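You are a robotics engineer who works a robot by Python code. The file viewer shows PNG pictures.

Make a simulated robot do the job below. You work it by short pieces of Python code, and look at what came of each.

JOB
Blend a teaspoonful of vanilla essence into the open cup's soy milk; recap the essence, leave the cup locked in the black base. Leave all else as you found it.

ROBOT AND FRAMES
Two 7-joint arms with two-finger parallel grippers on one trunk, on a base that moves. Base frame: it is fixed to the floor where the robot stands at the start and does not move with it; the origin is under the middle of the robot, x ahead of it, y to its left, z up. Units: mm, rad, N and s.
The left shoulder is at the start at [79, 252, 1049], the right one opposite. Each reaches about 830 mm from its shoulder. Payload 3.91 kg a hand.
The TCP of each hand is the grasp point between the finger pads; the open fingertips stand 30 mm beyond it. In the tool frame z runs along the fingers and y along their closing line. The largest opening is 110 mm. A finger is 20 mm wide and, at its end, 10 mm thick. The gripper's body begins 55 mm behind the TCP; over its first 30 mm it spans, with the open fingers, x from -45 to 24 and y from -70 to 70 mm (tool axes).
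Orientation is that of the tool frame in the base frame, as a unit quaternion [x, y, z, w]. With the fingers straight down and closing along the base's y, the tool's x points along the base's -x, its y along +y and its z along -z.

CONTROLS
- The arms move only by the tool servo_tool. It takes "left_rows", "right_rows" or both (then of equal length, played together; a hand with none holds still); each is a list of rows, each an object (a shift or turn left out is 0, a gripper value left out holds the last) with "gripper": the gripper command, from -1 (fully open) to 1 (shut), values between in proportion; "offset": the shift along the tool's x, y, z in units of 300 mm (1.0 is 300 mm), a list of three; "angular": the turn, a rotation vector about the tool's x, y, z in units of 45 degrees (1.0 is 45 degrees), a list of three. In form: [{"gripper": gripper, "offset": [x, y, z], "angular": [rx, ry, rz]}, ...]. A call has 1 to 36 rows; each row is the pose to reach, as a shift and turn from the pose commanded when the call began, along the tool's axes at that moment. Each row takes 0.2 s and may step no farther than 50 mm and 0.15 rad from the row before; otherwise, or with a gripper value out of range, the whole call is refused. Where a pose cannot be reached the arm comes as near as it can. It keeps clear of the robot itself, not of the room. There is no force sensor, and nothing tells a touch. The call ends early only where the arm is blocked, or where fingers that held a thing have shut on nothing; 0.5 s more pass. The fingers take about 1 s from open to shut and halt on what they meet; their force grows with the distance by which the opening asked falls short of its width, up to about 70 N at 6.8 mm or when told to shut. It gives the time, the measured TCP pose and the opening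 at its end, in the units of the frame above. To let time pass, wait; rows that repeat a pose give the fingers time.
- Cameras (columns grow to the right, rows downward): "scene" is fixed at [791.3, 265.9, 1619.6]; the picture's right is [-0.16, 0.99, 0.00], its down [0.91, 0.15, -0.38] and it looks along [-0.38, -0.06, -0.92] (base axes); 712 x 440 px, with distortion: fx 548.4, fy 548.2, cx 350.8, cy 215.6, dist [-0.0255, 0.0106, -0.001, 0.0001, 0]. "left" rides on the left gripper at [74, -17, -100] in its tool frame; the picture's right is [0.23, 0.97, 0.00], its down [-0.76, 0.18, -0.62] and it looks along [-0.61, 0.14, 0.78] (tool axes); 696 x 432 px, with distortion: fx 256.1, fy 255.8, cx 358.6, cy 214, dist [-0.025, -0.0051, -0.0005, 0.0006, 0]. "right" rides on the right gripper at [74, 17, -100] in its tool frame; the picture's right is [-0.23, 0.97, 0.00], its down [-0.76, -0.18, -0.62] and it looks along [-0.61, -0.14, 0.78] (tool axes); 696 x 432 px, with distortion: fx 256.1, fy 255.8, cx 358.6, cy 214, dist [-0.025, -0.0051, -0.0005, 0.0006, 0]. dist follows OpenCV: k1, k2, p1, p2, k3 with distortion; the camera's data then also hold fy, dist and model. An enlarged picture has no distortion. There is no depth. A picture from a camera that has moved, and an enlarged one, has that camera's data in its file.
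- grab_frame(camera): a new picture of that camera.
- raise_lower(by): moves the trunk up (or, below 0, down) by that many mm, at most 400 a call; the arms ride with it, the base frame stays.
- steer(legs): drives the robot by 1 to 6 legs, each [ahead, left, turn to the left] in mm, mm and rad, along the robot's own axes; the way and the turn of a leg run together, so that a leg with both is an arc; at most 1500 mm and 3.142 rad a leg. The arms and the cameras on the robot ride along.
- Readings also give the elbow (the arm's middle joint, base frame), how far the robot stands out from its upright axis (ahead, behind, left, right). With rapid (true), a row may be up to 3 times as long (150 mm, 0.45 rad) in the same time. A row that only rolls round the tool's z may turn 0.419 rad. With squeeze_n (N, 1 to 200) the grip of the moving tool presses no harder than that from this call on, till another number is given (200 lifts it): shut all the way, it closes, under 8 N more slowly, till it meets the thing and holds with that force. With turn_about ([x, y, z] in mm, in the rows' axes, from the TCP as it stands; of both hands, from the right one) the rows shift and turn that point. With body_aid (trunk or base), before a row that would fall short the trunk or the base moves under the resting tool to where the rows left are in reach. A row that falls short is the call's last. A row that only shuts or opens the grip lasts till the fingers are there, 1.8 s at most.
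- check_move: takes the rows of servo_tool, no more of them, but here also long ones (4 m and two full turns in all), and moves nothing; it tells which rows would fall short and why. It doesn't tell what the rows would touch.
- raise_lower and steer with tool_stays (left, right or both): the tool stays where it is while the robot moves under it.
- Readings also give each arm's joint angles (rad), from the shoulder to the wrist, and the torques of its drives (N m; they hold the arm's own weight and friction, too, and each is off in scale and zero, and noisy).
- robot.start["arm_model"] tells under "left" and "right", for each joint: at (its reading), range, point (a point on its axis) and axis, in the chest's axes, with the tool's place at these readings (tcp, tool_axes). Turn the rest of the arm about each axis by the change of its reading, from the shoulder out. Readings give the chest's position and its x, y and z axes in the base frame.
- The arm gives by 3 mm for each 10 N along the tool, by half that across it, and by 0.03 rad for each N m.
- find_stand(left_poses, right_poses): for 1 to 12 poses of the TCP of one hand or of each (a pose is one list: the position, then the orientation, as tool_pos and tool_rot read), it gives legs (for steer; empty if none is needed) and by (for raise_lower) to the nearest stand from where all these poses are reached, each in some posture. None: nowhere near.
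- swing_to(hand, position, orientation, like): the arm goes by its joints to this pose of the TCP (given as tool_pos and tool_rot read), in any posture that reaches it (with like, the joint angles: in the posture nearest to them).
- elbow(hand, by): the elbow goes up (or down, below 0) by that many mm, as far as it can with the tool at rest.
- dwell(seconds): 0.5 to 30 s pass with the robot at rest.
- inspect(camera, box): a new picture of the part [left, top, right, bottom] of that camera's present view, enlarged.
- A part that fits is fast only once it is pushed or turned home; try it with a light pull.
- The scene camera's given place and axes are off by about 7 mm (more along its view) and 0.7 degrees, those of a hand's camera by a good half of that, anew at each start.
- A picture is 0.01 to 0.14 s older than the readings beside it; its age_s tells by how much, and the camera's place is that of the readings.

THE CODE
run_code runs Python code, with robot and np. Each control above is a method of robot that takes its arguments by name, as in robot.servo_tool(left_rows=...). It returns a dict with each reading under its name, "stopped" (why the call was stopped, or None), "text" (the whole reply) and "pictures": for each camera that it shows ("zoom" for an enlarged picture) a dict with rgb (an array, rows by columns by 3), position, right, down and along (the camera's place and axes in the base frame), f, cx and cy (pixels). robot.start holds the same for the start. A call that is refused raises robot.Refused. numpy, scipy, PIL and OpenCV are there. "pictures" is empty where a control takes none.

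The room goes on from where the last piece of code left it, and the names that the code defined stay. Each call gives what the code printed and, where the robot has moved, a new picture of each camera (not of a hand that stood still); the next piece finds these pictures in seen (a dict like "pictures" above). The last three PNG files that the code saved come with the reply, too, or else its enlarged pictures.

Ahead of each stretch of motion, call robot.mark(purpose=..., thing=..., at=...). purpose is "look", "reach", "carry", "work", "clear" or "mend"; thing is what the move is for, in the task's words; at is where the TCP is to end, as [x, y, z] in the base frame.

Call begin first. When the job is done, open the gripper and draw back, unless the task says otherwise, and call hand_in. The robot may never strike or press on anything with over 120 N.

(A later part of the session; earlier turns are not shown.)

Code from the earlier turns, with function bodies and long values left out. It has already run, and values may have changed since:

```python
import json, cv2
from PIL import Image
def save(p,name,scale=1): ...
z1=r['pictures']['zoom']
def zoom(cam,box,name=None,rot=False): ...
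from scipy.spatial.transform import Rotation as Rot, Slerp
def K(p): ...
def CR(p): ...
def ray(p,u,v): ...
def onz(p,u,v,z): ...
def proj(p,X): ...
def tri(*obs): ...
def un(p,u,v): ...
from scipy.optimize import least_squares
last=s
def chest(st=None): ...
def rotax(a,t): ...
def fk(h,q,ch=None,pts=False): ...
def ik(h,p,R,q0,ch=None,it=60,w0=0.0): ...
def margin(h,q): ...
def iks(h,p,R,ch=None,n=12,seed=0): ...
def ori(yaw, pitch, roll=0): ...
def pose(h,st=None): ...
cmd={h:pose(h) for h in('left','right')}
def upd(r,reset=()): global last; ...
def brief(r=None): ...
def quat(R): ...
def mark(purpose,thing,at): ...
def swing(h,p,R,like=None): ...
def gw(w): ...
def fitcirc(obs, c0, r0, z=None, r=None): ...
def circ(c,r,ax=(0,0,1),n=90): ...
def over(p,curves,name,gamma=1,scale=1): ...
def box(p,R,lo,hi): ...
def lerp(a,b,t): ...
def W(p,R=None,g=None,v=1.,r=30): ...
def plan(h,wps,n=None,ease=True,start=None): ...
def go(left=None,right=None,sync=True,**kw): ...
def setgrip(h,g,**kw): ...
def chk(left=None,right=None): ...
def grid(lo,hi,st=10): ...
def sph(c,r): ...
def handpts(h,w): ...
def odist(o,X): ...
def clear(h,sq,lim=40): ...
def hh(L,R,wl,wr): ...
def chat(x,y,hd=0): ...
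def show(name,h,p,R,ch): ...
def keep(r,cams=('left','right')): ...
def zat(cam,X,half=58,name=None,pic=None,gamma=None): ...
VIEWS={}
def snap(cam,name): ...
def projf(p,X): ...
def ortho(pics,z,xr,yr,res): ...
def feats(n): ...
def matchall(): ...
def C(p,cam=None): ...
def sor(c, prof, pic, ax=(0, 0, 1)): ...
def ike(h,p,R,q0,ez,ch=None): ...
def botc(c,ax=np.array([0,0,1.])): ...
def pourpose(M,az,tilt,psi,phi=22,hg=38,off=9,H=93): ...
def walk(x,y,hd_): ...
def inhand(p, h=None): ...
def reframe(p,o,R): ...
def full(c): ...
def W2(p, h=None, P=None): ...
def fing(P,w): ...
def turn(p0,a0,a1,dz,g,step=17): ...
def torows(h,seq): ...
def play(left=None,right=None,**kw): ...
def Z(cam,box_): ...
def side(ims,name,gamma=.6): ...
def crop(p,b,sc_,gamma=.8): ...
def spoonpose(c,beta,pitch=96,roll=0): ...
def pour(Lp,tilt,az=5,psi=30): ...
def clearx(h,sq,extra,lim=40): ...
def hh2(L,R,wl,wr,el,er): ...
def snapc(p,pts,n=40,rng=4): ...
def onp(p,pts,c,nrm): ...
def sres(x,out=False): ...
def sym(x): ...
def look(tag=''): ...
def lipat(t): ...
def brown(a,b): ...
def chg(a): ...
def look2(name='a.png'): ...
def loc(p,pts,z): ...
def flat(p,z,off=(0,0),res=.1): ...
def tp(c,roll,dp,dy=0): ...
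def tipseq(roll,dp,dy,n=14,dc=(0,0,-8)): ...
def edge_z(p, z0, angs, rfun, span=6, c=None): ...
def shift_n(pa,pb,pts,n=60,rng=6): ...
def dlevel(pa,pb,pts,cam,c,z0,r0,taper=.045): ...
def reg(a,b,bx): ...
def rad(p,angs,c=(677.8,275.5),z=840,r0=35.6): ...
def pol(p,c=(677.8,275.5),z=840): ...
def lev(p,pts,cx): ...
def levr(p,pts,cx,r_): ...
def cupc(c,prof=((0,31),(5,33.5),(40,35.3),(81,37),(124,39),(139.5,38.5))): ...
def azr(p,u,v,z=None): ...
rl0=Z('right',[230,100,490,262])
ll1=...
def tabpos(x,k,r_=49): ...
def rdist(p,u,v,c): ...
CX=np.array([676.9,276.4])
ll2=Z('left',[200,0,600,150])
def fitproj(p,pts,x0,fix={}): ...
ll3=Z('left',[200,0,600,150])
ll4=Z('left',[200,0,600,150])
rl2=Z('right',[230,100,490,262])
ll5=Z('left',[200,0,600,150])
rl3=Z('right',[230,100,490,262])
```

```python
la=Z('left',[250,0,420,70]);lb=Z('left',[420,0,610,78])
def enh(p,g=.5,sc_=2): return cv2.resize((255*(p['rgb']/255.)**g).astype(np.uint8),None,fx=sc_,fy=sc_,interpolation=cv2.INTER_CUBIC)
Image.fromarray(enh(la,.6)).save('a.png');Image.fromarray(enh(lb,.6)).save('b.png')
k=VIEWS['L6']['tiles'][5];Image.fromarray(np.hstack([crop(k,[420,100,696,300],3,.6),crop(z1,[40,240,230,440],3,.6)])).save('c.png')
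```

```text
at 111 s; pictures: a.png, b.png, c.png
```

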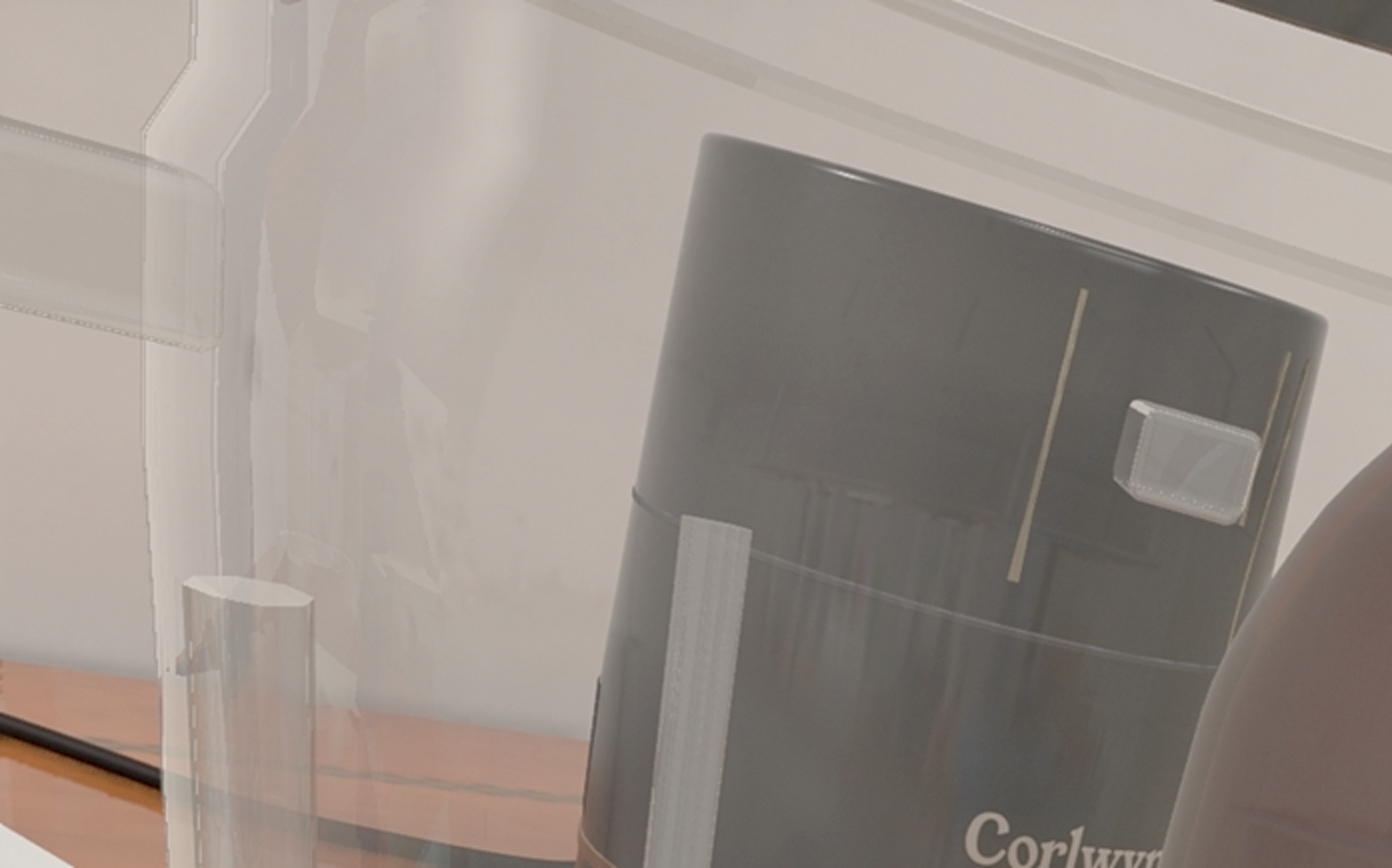

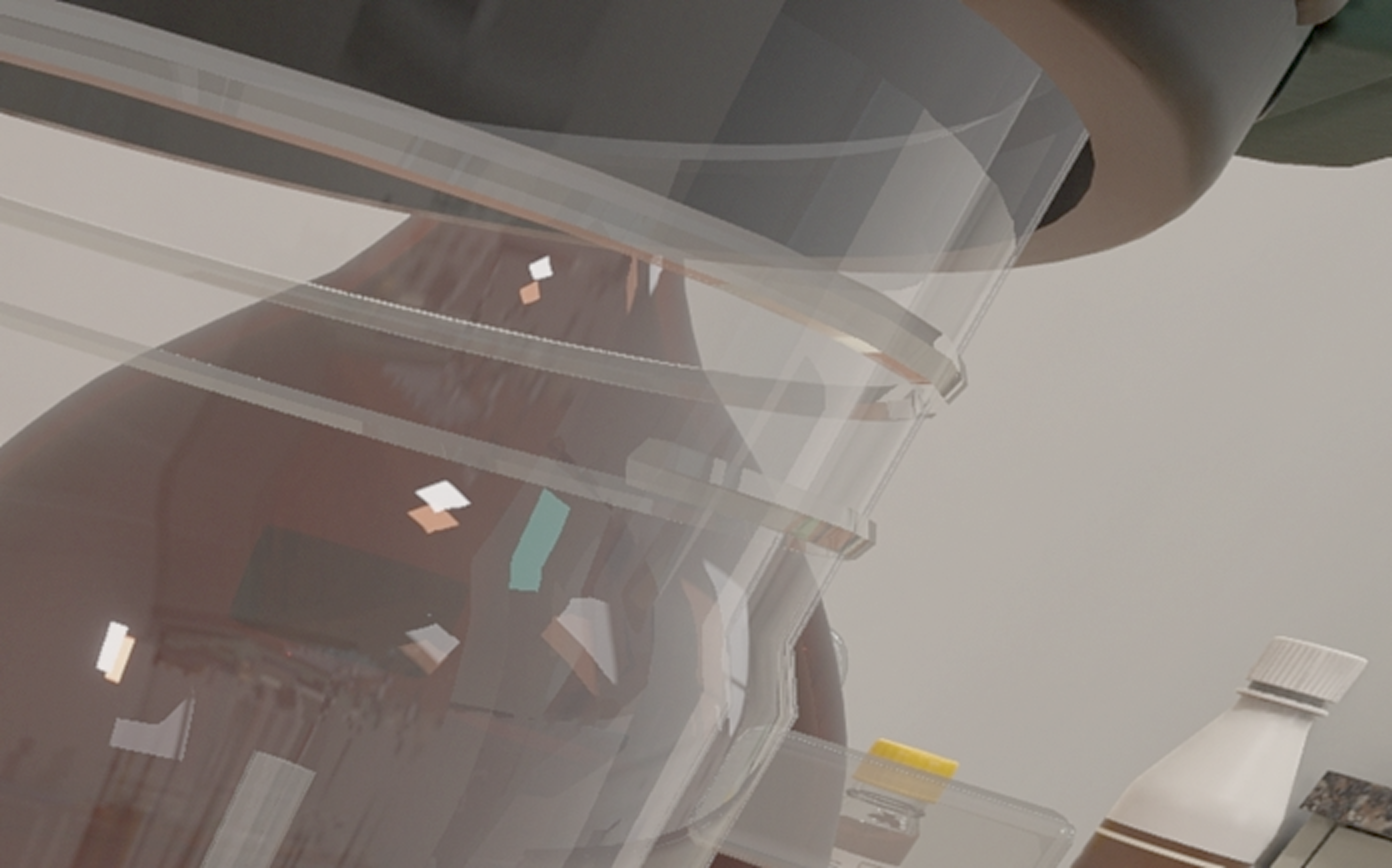

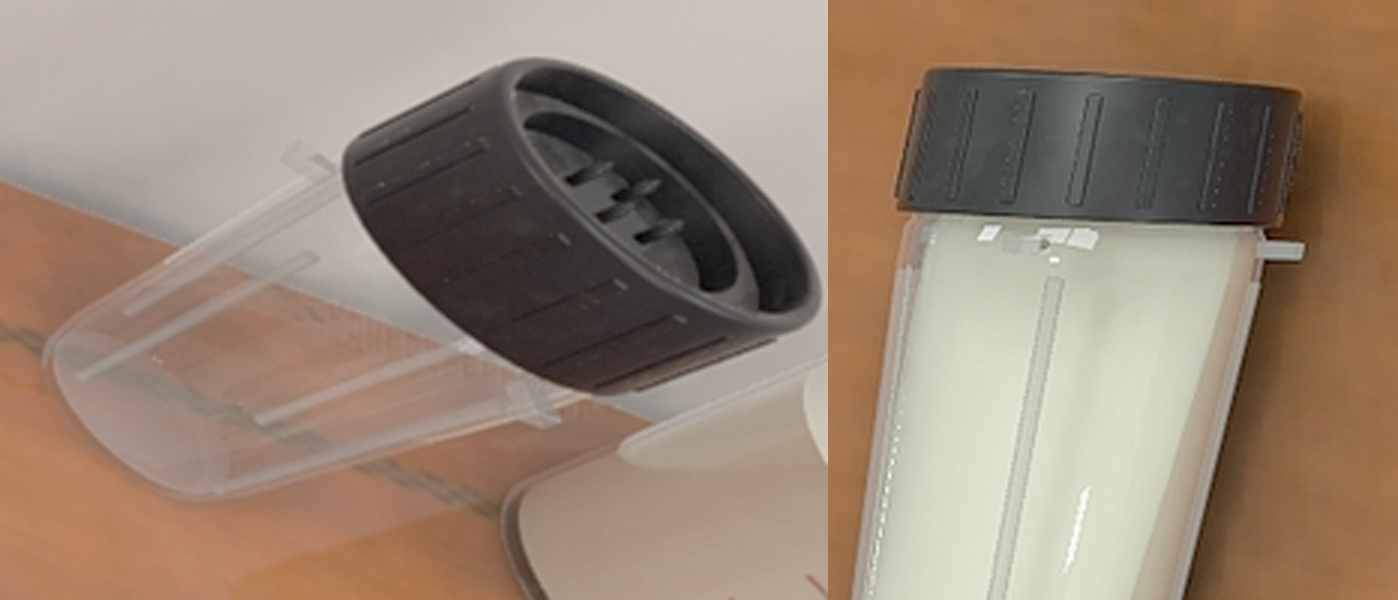

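```python
R0U=ori(0,0).T
def UP(p): return reframe(inhand(p),np.zeros(3),R0U)
def cres(p,pts,c,r_,ax):
    uv=proj(p,circ(c,r_,ax,n=721));o=[]
    for q in np.array(pts,float):
        k=min(719,np.linalg.norm(uv-q,axis=1).argmin());t=uv[k+1]-uv[k];o.append((t[0]*(q-uv[k])[1]-t[1]*(q-uv[k])[0])/np.linalg.norm(t))
    return np.array(o)*400/p['f']
def sil(p,u,v,c,ax):
    o,d=ray(p,u,v);n_=np.cross(d,ax);n_/=np.linalg.norm(n_);A=np.linalg.lstsq(np.c_[d,-ax],c-o,rcond=None)[0];return abs((c-o)@n_),A[1]
def cupR(x): return Rot.from_rotvec([-x[4],x[3],0]).as_matrix()@rotax([0,0,1],np.radians(x[5]))
def fitcup(p,tabs,neck,body=(),pf=None,x0=(-3,0,63,0,0,113)):
    def res(x):
        R=cupR(x);ax=R[:,2];o=[]
        for k,uv in tabs: a=np.radians(120*k);o+=list(proj(p,x[:3]+R@[49*np.cos(a),49*np.sin(a),0])-np.array(uv)/2)
        for uv in neck: o.append(4*(sil(p,uv[0]/2,uv[1]/2,x[:3],ax)[0]-37.8))
        for uv in body: d,h=sil(p,uv[0]/2,uv[1]/2,x[:3],ax);o.append(4*(d-(39.3+h*.068)))
        return o
    f=least_squares(res,np.array(x0,float));return f.x,np.round(f.fun,1)
c1=fitcup(UP(ll1),[(0,(92,275)),(-1,(666,363)),(1,(1212,598))],[(256,30),(1226,266)],[(240,400),(262,800),(956,740)]);print('before',c1)
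c5=fitcup(UP(ll5),[(0,(88,197)),(-1,(661,319)),(1,(1258,527))],[(259,100),(1250,225)],[(238,330),(262,800),(980,690)]);print('now',c5)
xc=c5[0];Rc=cupR(xc)
outer_b=np.array([(0,115),(200,168),(410,218),(700,267),(860,273),(1015,267),(1120,247)])/2;inner_b=np.array([(965,0),(1020,52),(1070,105),(1094,160),(1080,203),(1042,228)])/2
outer_l=np.array([(490,65),(600,107),(750,157),(950,203)])/2;inner_l=np.array([(1035,0),(1130,50),(1200,97)])/2
def lres(x):
    ax=np.array([x[3],x[4],1.]);ax/=np.linalg.norm(ax)
    return np.r_[cres(UP(lb),outer_b,x[:3],41.3,ax),cres(UP(lb),inner_b,x[:3],38.4,ax),cres(UP(ll5),outer_l,x[:3],41.3,ax),cres(UP(ll5),inner_l,x[:3],38.4,ax),(x[:2]-(xc[:3]+Rc[:,2]*18)[:2])*.5]
fl=least_squares(lres,np.r_[xc[:3]+[0,0,18],0,0]);print('lid',fl.x,np.round(fl.fun,1),'in cup',Rc.T@(fl.x[:3]-xc[:3]),'tilt deg',np.degrees(fl.x[3:5]),np.degrees(xc[3:5]))
```

```text
before (array([ -4.396,   0.104,  62.516,   0.003,  -0.001, 113.508]), array([ 0.3,  0.2,  0.2, -0. ,  0.1, -0.2,  0.2, -0.4, -0.5, -0.5,  0.4]))
now (array([ -4.298,   0.158,  67.193,   0.004,   0.004, 116.146]), array([-0.1, -0.5, -0.1,  0.2, -0.5,  0.2, -1.1,  0.2,  0.1,  1.4, -1.2]))
lid [-4.334  0.144 84.874  0.001  0.006] [ 0.1  0.2 -0.5 -1.2  0.3  1.   0.8 -1.7 -0.1 -0.2 -0.4 -0.6 -0.2 -0.   0.2 -0.6  0.7 -1.7  0.8  3.5 -0.1 -0. ] in cup [-0.026  0.127 17.681] tilt deg [0.063 0.327] [0.216 0.214]
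at 111 s; pictures: none, as the robot has not moved
```

```python
mark('mend','blade lid',[*CX,946])
sq=turn(np.r_[CX,936.],134,158,10,1,step=4)
r=play(right=sq,left=[(*cmd['left'],1)]*len(sq),squeeze_n=200);brief()
ll6=Z('left',[200,0,600,150]);over(ll6,[],'a.png',.6,2)
rl4=Z('right',[230,100,490,262]);over(inhand(rl4),[circ([0,0,5],42)],'b.png',.55)
```

```text
t 112.7 stopped None base [202.7, 110.8, 0.145] chest [268.7, 117.8, 1058.4]
  left [681.2 272.4 816.6] w 67.8 err [ 0.243 -1.379 -1.4  ] [ 0.001  0.003 -0.001] 
    q [1.677, 0.913, -1.833, 2.14, -1.058, -0.695, -1.019] tq [13.25, 2.61, 10.36, 4.36, -0.78, -0.71, 0.01] el [407.6, 639.8, 937.8]
  right [679.  277.2 946.7] w 81.9 err [2.1 0.8 0.7] [-0.002 -0.002  0.002] 
    q [2.389, -0.079, -1.609, 1.288, -1.326, 1.587, -1.25] tq [17.41, 1.7, 7.61, -1.25, 0.03, -0.19, 0.09] el [630.6, -25.4, 1123.4]
at 113 s; pictures: scene, right, left, a.png, b.png
```

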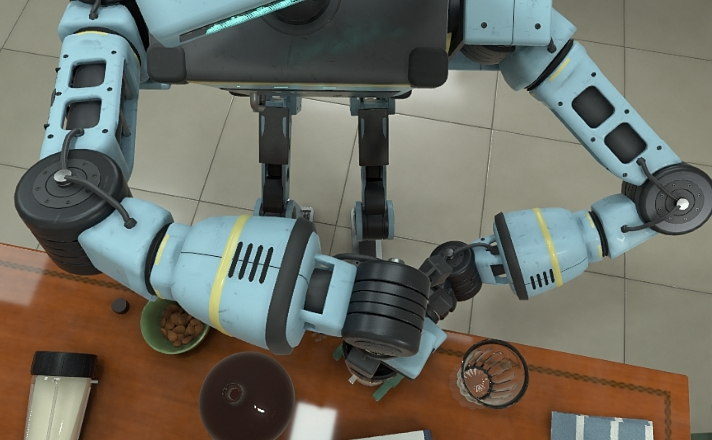

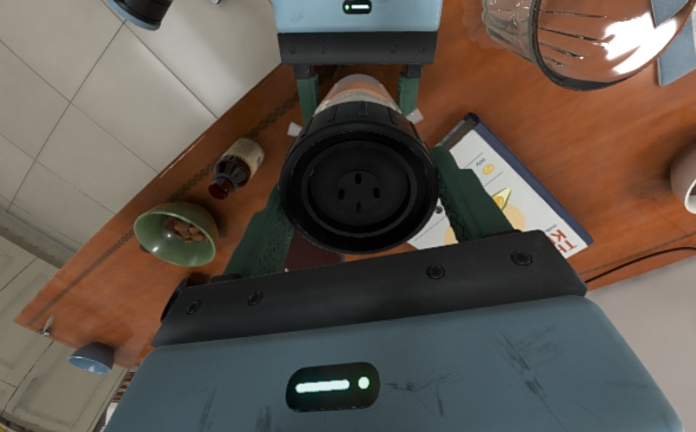

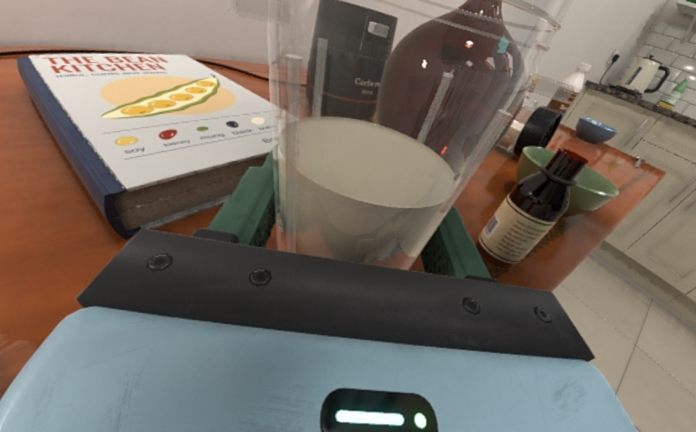

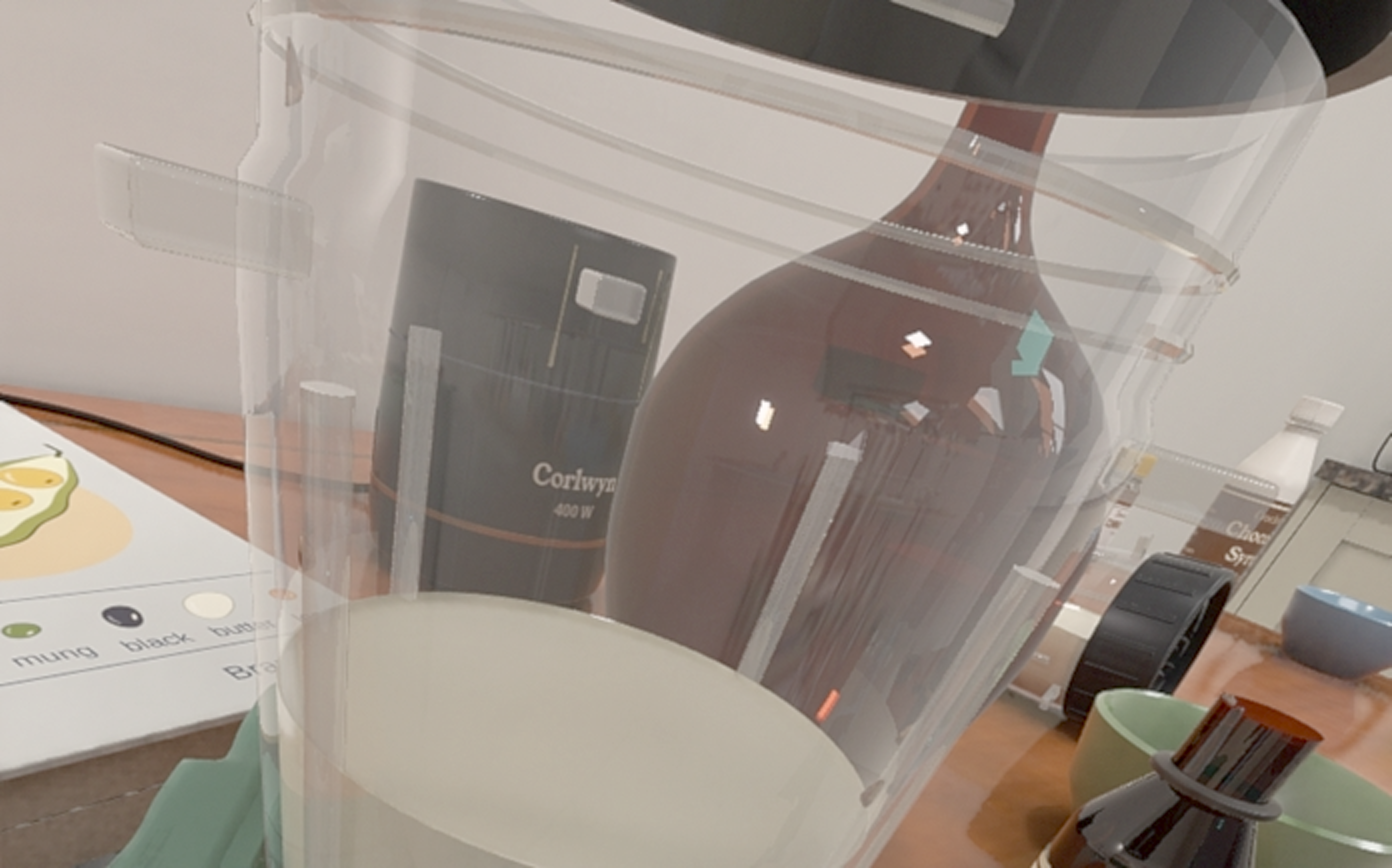

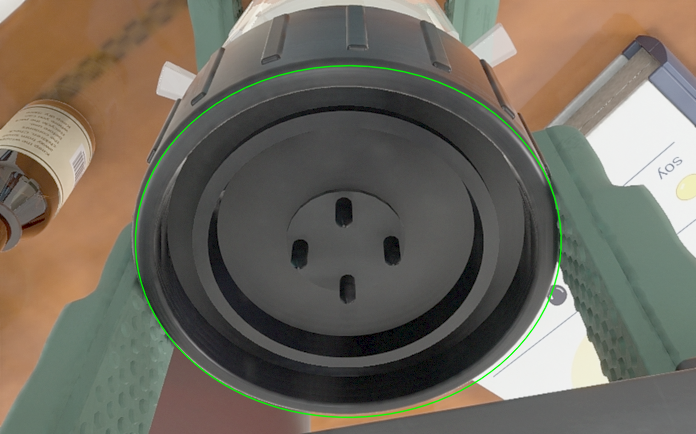

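```python
c6=fitcup(UP(ll6),[(0,(116,190)),(-1,(608,295)),(1,(1245,522))],[(260,100),(1275,185)],[(240,330),(262,800),(985,680)],x0=c5[0]);print('cup',c6)
xc=c6[0];Rc=cupR(xc)
ol=np.array([(612,0),(700,30),(850,76),(960,100),(1060,111),(1170,113),(1260,108),(1340,94),(1390,74)])/2
fl=least_squares(lambda x:cres(UP(ll6),ol,x,41.3,np.array([0,0,1.])),np.r_[xc[:3]+[0,0,26]]);print('lid in left frame',fl.x,np.round(fl.fun,1),Rc.T@(fl.x-xc[:3]))
rt=Z('right',[270,55,450,167]);over(rt,[],'a.png',.6,2)
RD=ori(0,90).T
def DN(p): return reframe(inhand(p),np.zeros(3),RD)
def dark_edge(p,c,r_,a0,a1,rng=8):
    a=np.radians(np.linspace(a0,a1,12));return snapc(p,proj(DN(p),np.c_[c[0]+r_*np.cos(a),c[1]+r_*np.sin(a),a*0+c[2]]),20,rng)
print(cmd['left'][0]+cmd['left'][1]@R0U@xc[:3],pose('left')[0]+pose('left')[1]@R0U@xc[:3])
```

```text
cup (array([ -4.3  ,  -0.113,  67.801,  -0.003,  -0.012, 125.507]), array([-0.5,  0. ,  0.5,  0.1, -1.5, -1.1,  0. , -1.4,  0.5,  0. , -1.5]))
lid in left frame [-9.588  2.328 92.494] [-0.4  0.9 -0.1 -0.9 -0.2  0.9  0.3 -0.7  0.2] [ 5.252  2.665 24.677]
[677.37  276.153 885.801] [677.799 274.721 884.413]
at 113 s; pictures: a.png
```

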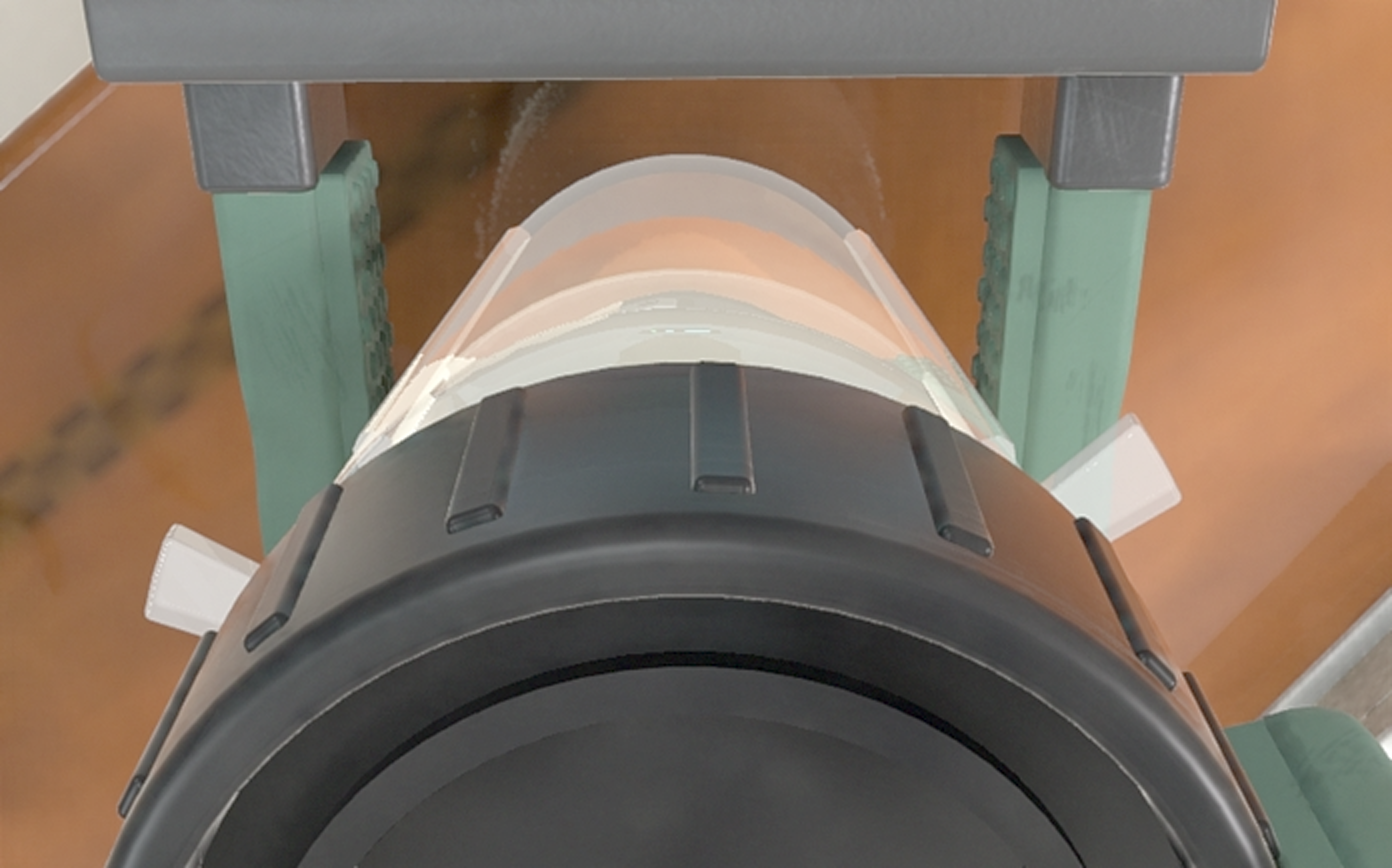

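```python
def cup_in_right(p,uvL,uvR,zp,az0):
    q=DN(p)
    f=least_squares(lambda x:np.r_[proj(q,tabpos(x,1))-np.array(uvL)/2,proj(q,tabpos(x,0))-np.array(uvR)/2,(x[2]+zp)*2],[0,0,-zp,az0]);return f.x,np.round(f.fun,1)
for zp in(61,62.5,64): print(cup_in_right(rt,(158,570),(1157,455),zp,-67))
def lid_in_hand(p,pins):
    q=DN(p);top=dark_edge(p,(0.5,0,-5),42,150,230,7);o={}
    o['pins']=np.mean([onz(q,*u,-9) for u in pins],0);return o
print(lid_in_hand(rl0,[(349,218),(301,257),(393,259),(346,294)]),lid_in_hand(rl4,[(343,211),(299,254),(391,250),(347,289)]))
q=DN(rt)
print('bottom edge now',fitcirc([(q,np.array([(400,443),(470,404),(580,371),(660,363),(800,371),(880,394),(1000,453),(1060,503)])/2)],[0,0,-36],42,z=-36,r=42))
print('bottom edge before',fitcirc([(q,np.array([(420,449),(480,421),(620,390),(700,384),(830,397),(900,419),(1000,473),(1060,517)])/2)],[0,0,-36],42,z=-36,r=42))
for nm,pts in(('now',[(230,797),(330,703),(440,643),(560,608),(690,596),(830,608),(950,647),(1050,707),(1130,790)]),('before',[(230,838),(330,737),(440,672),(560,635),(700,622),(830,633),(950,670),(1050,728),(1130,803)])):
    print('inner top edge',nm,fitcirc([(q,np.array(pts)/2)],[0,0,-5],38.4,z=-5,r=38.4))
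```

```text
(array([  0.554,   0.994, -60.744, -67.452]), array([ 0.3, -0.1, -0.3, -0. ,  0.5]))
(array([  0.351,   1.05 , -61.46 , -67.456]), array([ 1.4, -0.4, -1.4, -0. ,  2.1]))
(array([  0.146,   1.106, -62.186, -67.459]), array([ 2.5, -0.7, -2.4, -0.1,  3.6]))
{'pins': array([ 1.37 , -0.265, -9.   ])} {'pins': array([ 2.903, -0.171, -9.   ])}
bottom edge now (array([  1.259,   0.101, -36.   ,  42.   ]), 0.07)
bottom edge before (array([ -0.073,   0.195, -36.   ,  42.   ]), 0.11)
inner top edge now (array([ 0.236,  0.591, -5.   , 38.4  ]), 0.19)
inner top edge before (array([-1.412,  0.358, -5.   , 38.4  ]), 0.16)
at 113 s; pictures: none, as the robot has not moved
```

```python
LOFF=np.array([1.4,-0.15,0]);AX=np.array([675.9,275.6])
def lidpose(a,z,ax=None):
    R=ori(a,90);return (np.r_[AX if ax is None else ax,z]-R@LOFF,R,1)
def lturn(a0,a1,z0,z1,step=14):
    n=int(np.ceil(abs(a1-a0)/step))+1;w=np.ones(n);w[0]=w[-1]=.5;t=np.cumsum(w)/w.sum()
    return [lidpose(a0+(a1-a0)*x,z0+(z1-z0)*x) for x in t]
mark('mend','blade lid onto the cup',[*AX,945])
r=play(right=lturn(158,238,946.5,945));brief()
ll7=Z('left',[200,0,600,150]);over(ll7,[],'a.png',.6,2)
rt2=Z('right',[265,55,465,180]);over(rt2,[],'b.png',.6,2)
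```

```text
t 114.5 stopped None base [202.7, 110.8, 0.145] chest [267.5, 116.7, 1059.2]
  left [681.1 272.4 816.4] w 67.8 err [ 0.143 -1.379 -1.6  ] [-0.001  0.002  0.   ] 
    q [1.672, 0.909, -1.833, 2.135, -1.065, -0.696, -1.014] tq [14.11, 3.0, 10.41, 4.76, -0.76, -0.58, 0.05] el [407.6, 639.8, 937.8]
  right [679.2 276.3 944.5] w 81.9 err [ 2.685 -0.567 -0.5  ] [-0.001  0.002 -0.   ] 
    q [2.325, -0.072, -1.534, 1.297, -1.407, 1.641, -2.628] tq [18.31, 2.15, 8.16, -0.27, -0.08, -0.17, 0.07] el [632.9, -31.1, 1109.7]
at 114 s; pictures: scene, right, left, a.png, b.png
```

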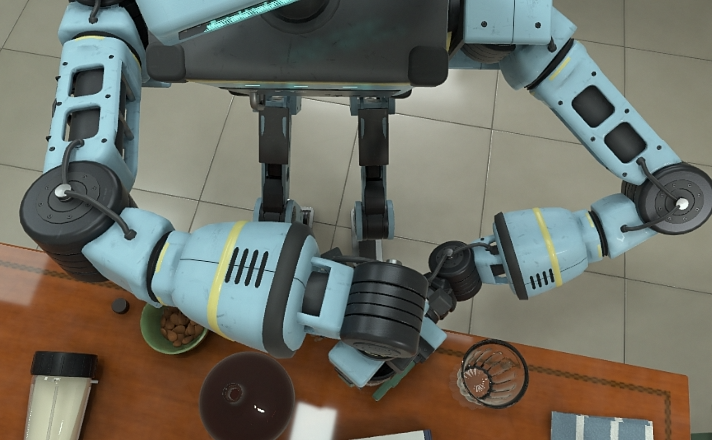

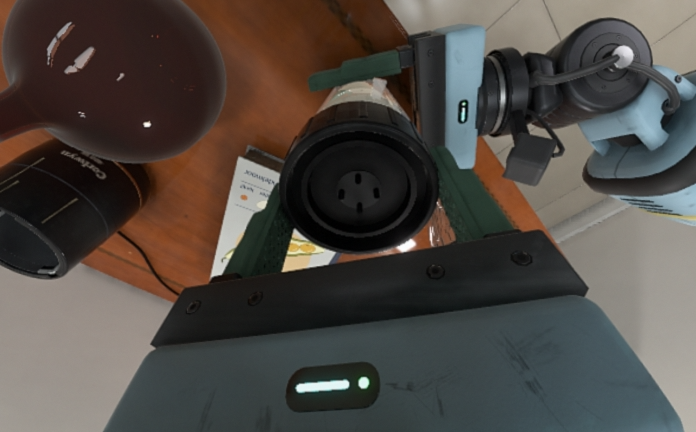

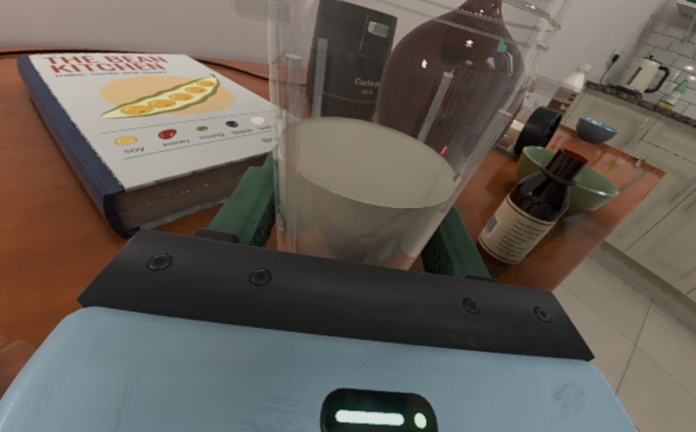

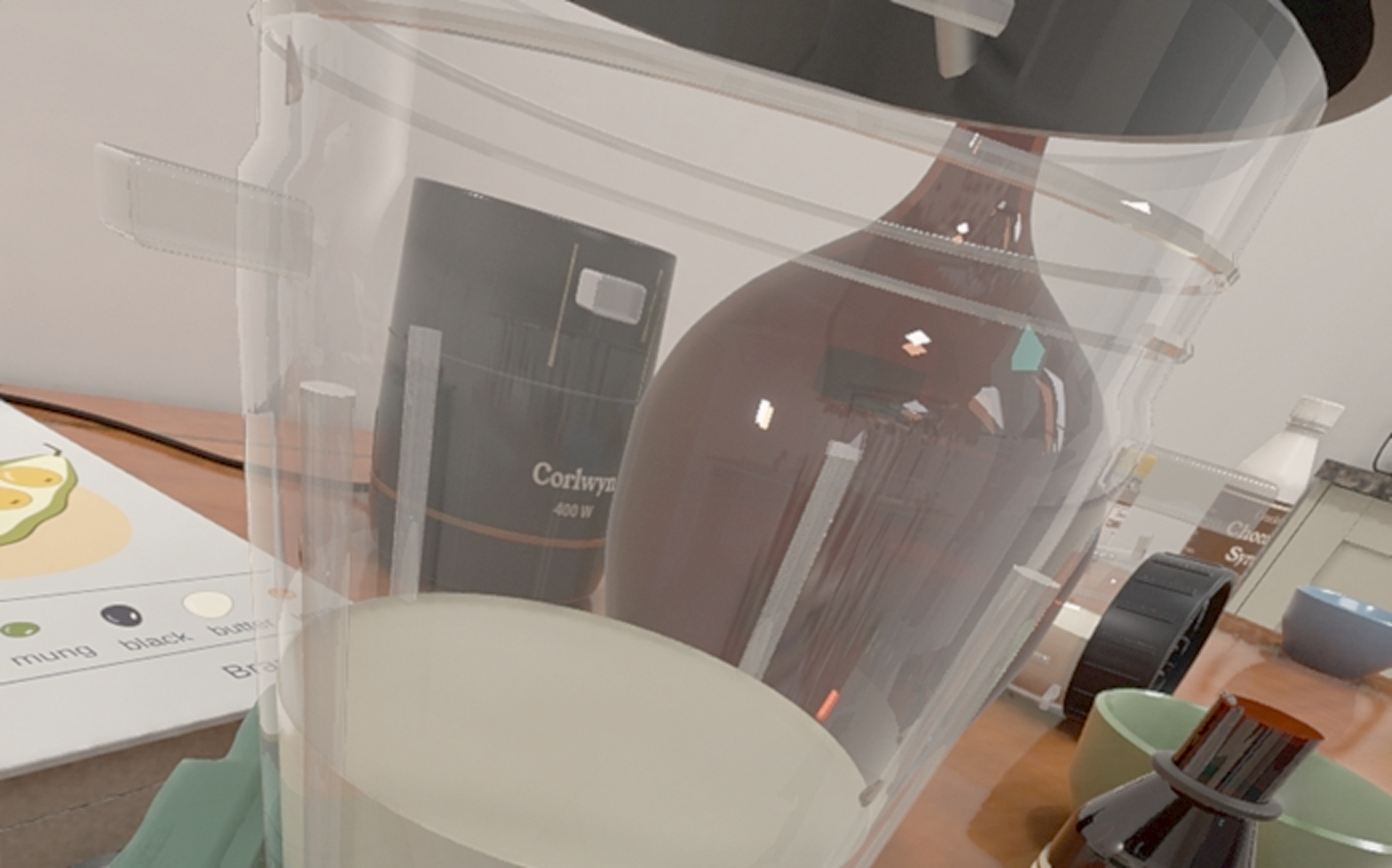

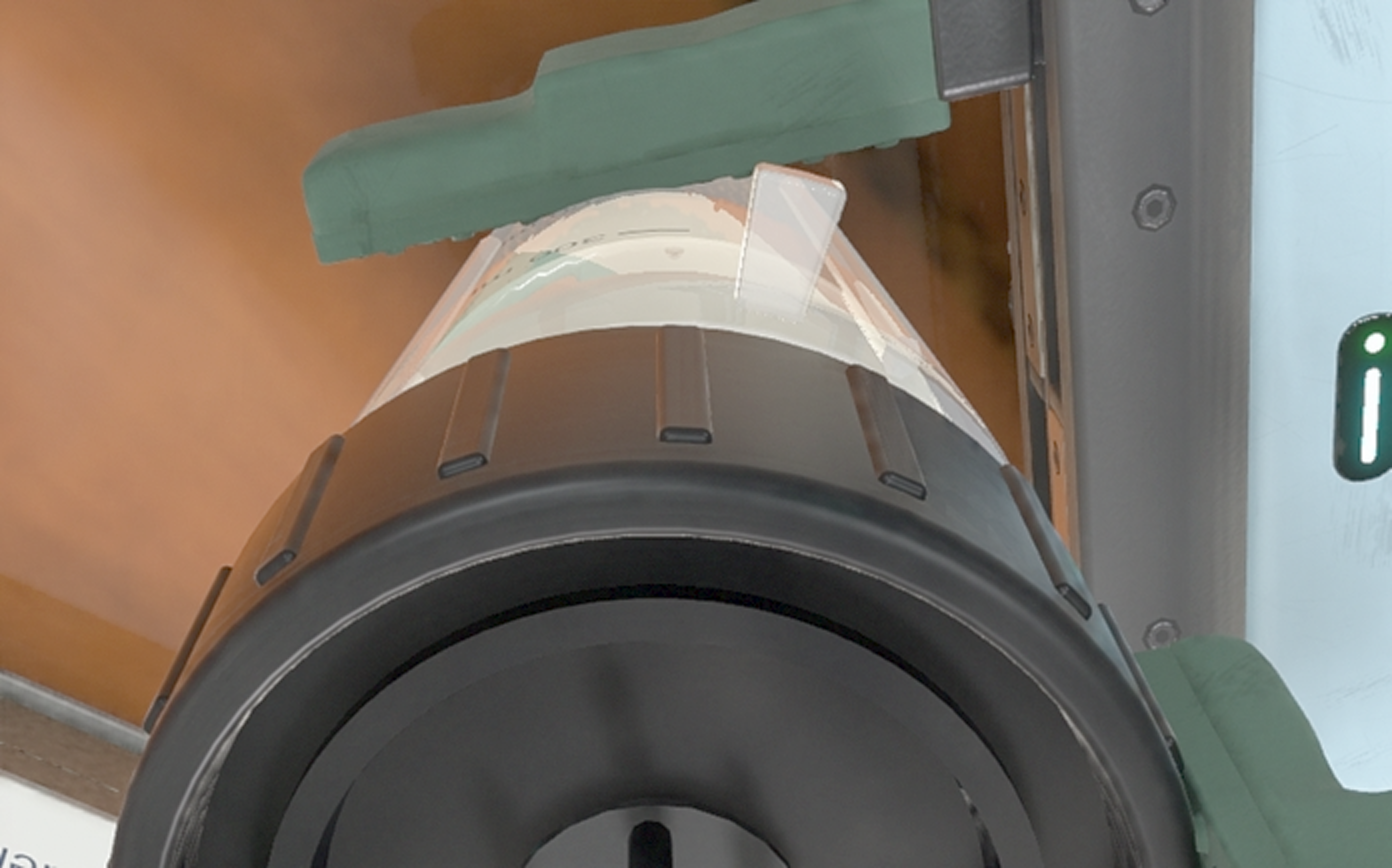

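```python
print('bore, ref',sil(UP(ll5),1280/2,187/2,c5[0][:3],cupR(c5[0])[:,2]),'neck ref',sil(UP(ll5),1268/2,195/2,c5[0][:3],cupR(c5[0])[:,2]))
print('bore, now',sil(UP(ll7),1368/2,55/2,xc[:3],Rc[:,2]),'neck',sil(UP(ll7),1324/2,108/2,xc[:3],Rc[:,2]))
q=DN(rt2);c_=np.array([1.4,.15,-58.5]);ez=np.array([0,0,1.])
for uv in((362,413),(420,327),(1000,458),(925,358)):
    d,h=sil(q,uv[0]/2,uv[1]/2,c_,ez);print(uv,round(d-(39.3+.068*h),2),round(h,1))
for z in(-58,-59): X=onz(q,801/2,173/2,z-2.2);print('tab r',np.hypot(*(X-c_)[:2]),np.degrees(np.arctan2(*(X-c_)[1::-1])))
```

```text
bore, ref (np.float64(38.30073356654334), np.float64(17.974443834310296)) neck ref (np.float64(37.89810799841904), np.float64(17.51842773253462))
bore, now (np.float64(38.23436090282109), np.float64(24.414371109872633)) neck (np.float64(37.60795214898266), np.float64(21.939383931781897))
(362, 413) 0.07 -36.2
(420, 327) 0.47 -79.8
(1000, 458) 1.54 -12.1
(925, 358) 1.63 -56.8
tab r 49.40822392125263 -28.60141145863865
tab r 49.24708864350732 -28.741276858283648
at 114 s; pictures: none, as the robot has not moved
```

```python
AX=AX+[-.55,.35]
mark('mend','blade lid onto the cup',[*AX,936.5])
r=play(right=[lidpose(238,z) for z in(944,942,940,938,936.5)]);brief()
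ll8=Z('left',[200,0,600,150]);over(ll8,[],'a.png',.6,2)
```

```text
t 115.7 stopped None base [202.7, 110.8, 0.145] chest [267.6, 116.6, 1059.2]
  left [682.3 273.1 815.9] w 67.8 err [ 1.343 -0.679 -2.1  ] [-0.006  0.003  0.   ] 
    q [1.665, 0.908, -1.831, 2.129, -1.077, -0.696, -1.002] tq [17.15, 2.28, 13.6, 5.88, -1.42, -1.18, -0.16] el [406.6, 641.8, 936.4]
  right [677.6 277.6 939.4] w 81.9 err [1.635 0.383 2.9  ] [ 0.008  0.002 -0.002] 
    q [2.314, -0.068, -1.536, 1.307, -1.414, 1.627, -2.623] tq [14.91, 1.43, 5.33, 0.13, -0.19, 0.01, 0.05] el [633.0, -29.0, 1107.2]
at 116 s; pictures: scene, right, left, a.png
```

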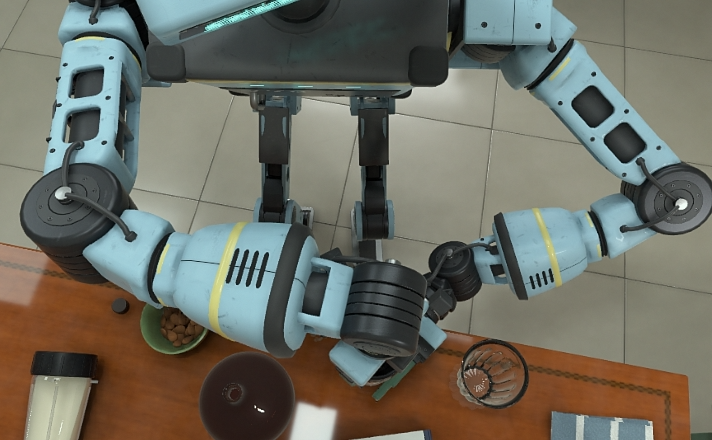

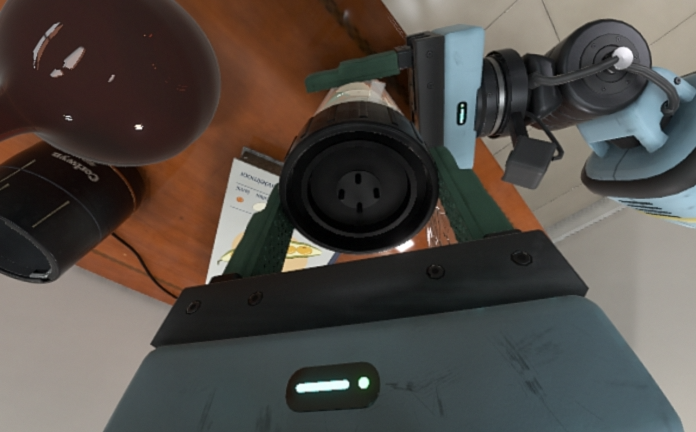

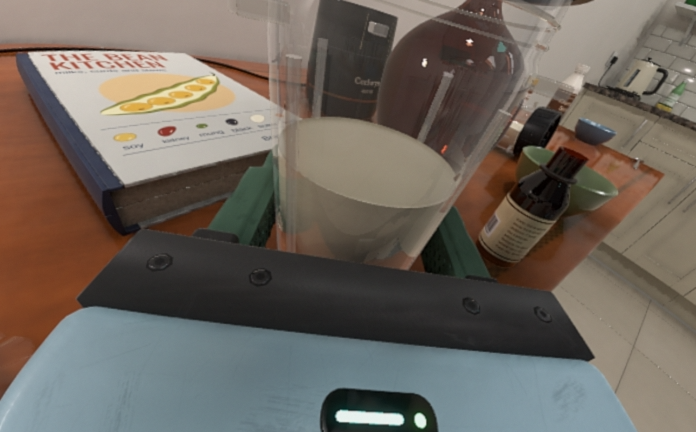

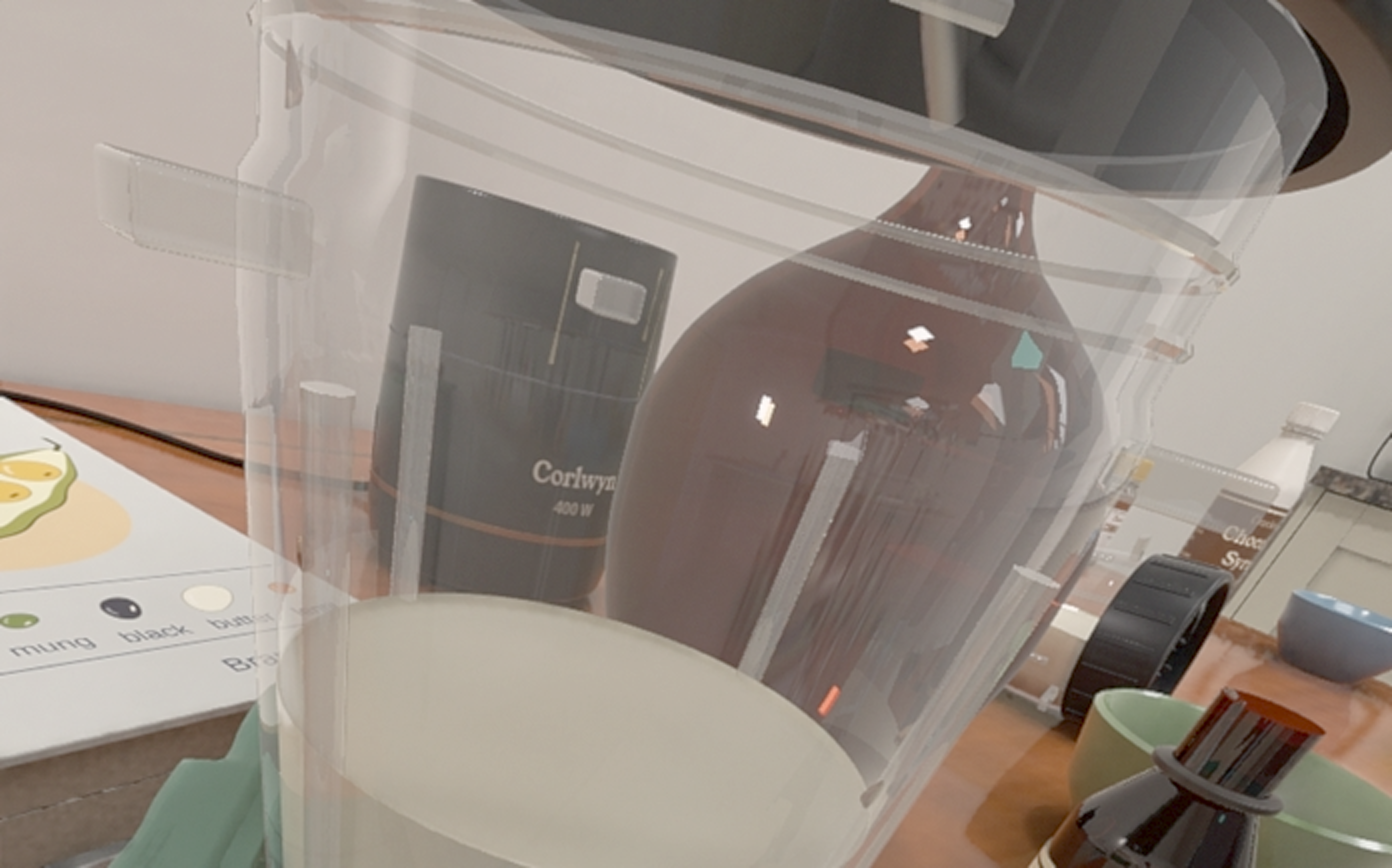

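```python
def lidfit(p,outer,inner,xc,tiltsig=.006):
    Rc=cupR(xc)
    def res(x):
        ax=Rc@np.array([x[3],x[4],1.]);ax/=np.linalg.norm(ax)
        return np.r_[cres(UP(p),np.array(outer)/2,x[:3],41.3,ax),cres(UP(p),np.array(inner)/2,x[:3],38.35,ax),x[3:5]/tiltsig*.5]
    f=least_squares(res,np.r_[xc[:3]+[0,0,19],0,0]);d=f.x[:3]-xc[:3];h=d@Rc[:,2];return 'h %.1f'%h,np.round(d-h*Rc[:,2],2)[:2],np.round(np.degrees(f.x[3:]),1),round(np.sqrt(np.mean(f.fun**2)),2)
print('now',lidfit(ll8,[(600,62),(700,97),(850,145),(1050,187),(1200,198),(1290,193),(1350,178),(1390,155)],[(1310,35),(1340,75),(1349,110),(1335,148),(1293,173)],xc))
print('first',lidfit(ll2,[(295,0),(400,50),(1100,248),(1200,263),(1250,262),(1290,252)],[(850,0),(1000,60),(1100,107),(1200,165),(1248,208),(1254,228),(1245,243)],c1[0]))
print('jam',lidfit(ll5,[(490,65),(600,107),(750,157),(950,203),(1150,229),(1245,227),(1300,215)],[(1035,0),(1130,50),(1200,97),(1270,152),(1283,180),(1260,208)],c5[0]))
f=least_squares(lambda x:cres(UP(ll7),np.array([(1282,0),(1310,38),(1324,75),(1324,108)])/2,xc[:3]+x[0]*Rc[:,2],x[1],Rc[:,2]),[21,37.8]);print('rim',f.x,f.fun)
lr=Z('left',[505,0,621,72]);Image.fromarray(enh(lr,.5)).save('a.png')
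def wrench(h,tq1,tq0,q=None):
    p,R,P,Ax=fk(h,q or last[h+'_joint angles'],None,True);J=np.vstack([np.cross(Ax,(p-P)/1000).T,Ax.T]);w=1/np.array([.4,.4,.3,.3,.07,.07,.05])
    return np.linalg.lstsq(J.T*w[:,None],(np.array(tq1)-np.array(tq0))*w,rcond=None)[0]
print('right exerts',wrench('right',last['right_joint torques'],[18.31,2.15,8.16,-0.27,-0.08,-0.17,0.07]))
print('left exerts',wrench('left',last['left_joint torques'],[13.7,2.8,10.4,4.55,-0.77,-0.64,0.03]))
print('first contact right',wrench('right',[13.86,0.5,4.72,-0.31,-0.7,-0.27,0.05],[17.73,2.24,7.65,-0.49,-0.01,-0.11,0.03]))
```

```text
now ('h 20.1', array([-2.2 ,  0.08]), array([ 0.1, -0.2]), np.float64(0.32))
first ('h 19.8', array([-6.27,  4.32]), array([0.4, 1. ]), np.float64(0.82))
jam ('h 17.6', array([-0.51,  0.47]), array([0.3, 0.1]), np.float64(1.16))
rim [21.631 37.568] [-0.595  0.193  0.844 -0.575]
right exerts [ 0.218  0.75  -8.341 -0.311 -0.06   0.02 ]
left exerts [ 1.304 -0.468  8.498  0.535  0.43  -0.034]
first contact right [ 1.587  5.036 -9.679 -0.794 -0.376 -0.021]
at 116 s; pictures: a.png
```

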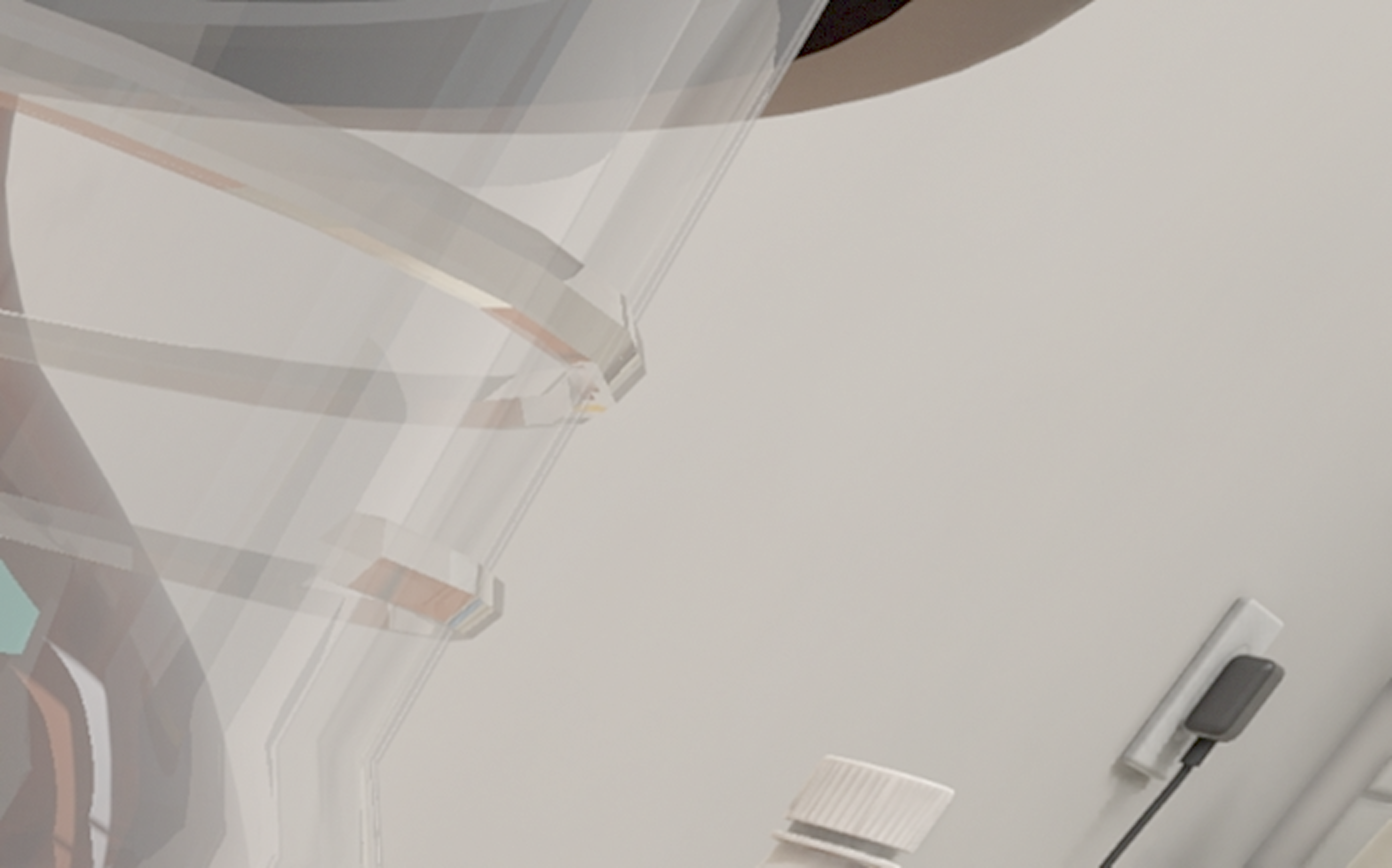

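```python
TQR=[18.0,2.0,7.9,-0.6,-0.03,-0.16,0.06];TQL=[13.7,2.8,10.4,4.55,-0.77,-0.64,0.03]
def wr():
    a=wrench('right',last['right_joint torques'],TQR);b=wrench('left',last['left_joint torques'],TQL)
    print('right',a,'at',np.round(1000*np.array([(-.037*a[0]-a[4])/a[2],(a[3]-.037*a[1])/a[2]])),'\nleft',b,'at',np.round(1000*np.array([(.089*b[0]-b[4])/b[2],(b[3]+.089*b[1])/b[2]])))
AX=AX+0.9*np.array([np.cos(np.radians(85)),np.sin(np.radians(85))])
mark('mend','blade lid onto the cup',[*AX,936])
r=play(right=[lidpose(238,z) for z in(940.5,941,939.5,937.5,936)]);brief();wr()
ll9=Z('left',[200,0,600,150]);over(ll9,[],'a.png',.6,2)
```

```text
t 117.2 stopped None base [202.7, 110.8, 0.145] chest [267.6, 116.6, 1059.2]
  left [682.5 273.2 816.2] w 67.8 err [ 1.543 -0.579 -1.8  ] [-0.01   0.005 -0.004] 
    q [1.665, 0.908, -1.831, 2.129, -1.079, -0.696, -0.997] tq [16.67, 2.41, 14.48, 6.63, -1.68, -1.17, -0.3] el [406.6, 641.8, 936.4]
  right [677.3 277.4 939.6] w 81.9 err [ 1.257 -0.713  3.6  ] [ 0.008  0.002 -0.002] 
    q [2.314, -0.07, -1.536, 1.302, -1.414, 1.628, -2.625] tq [15.15, 0.51, 4.55, -0.31, -0.38, -0.1, 0.11] el [636.2, -28.1, 1104.4]
right [ 0.853  3.777 -8.633 -0.794 -0.198 -0.051] at [-19. 108.] 
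left [-0.555 -0.183 10.552  0.746  0.498 -0.004] at [-52.  69.]
at 117 s; pictures: scene, a.png
```

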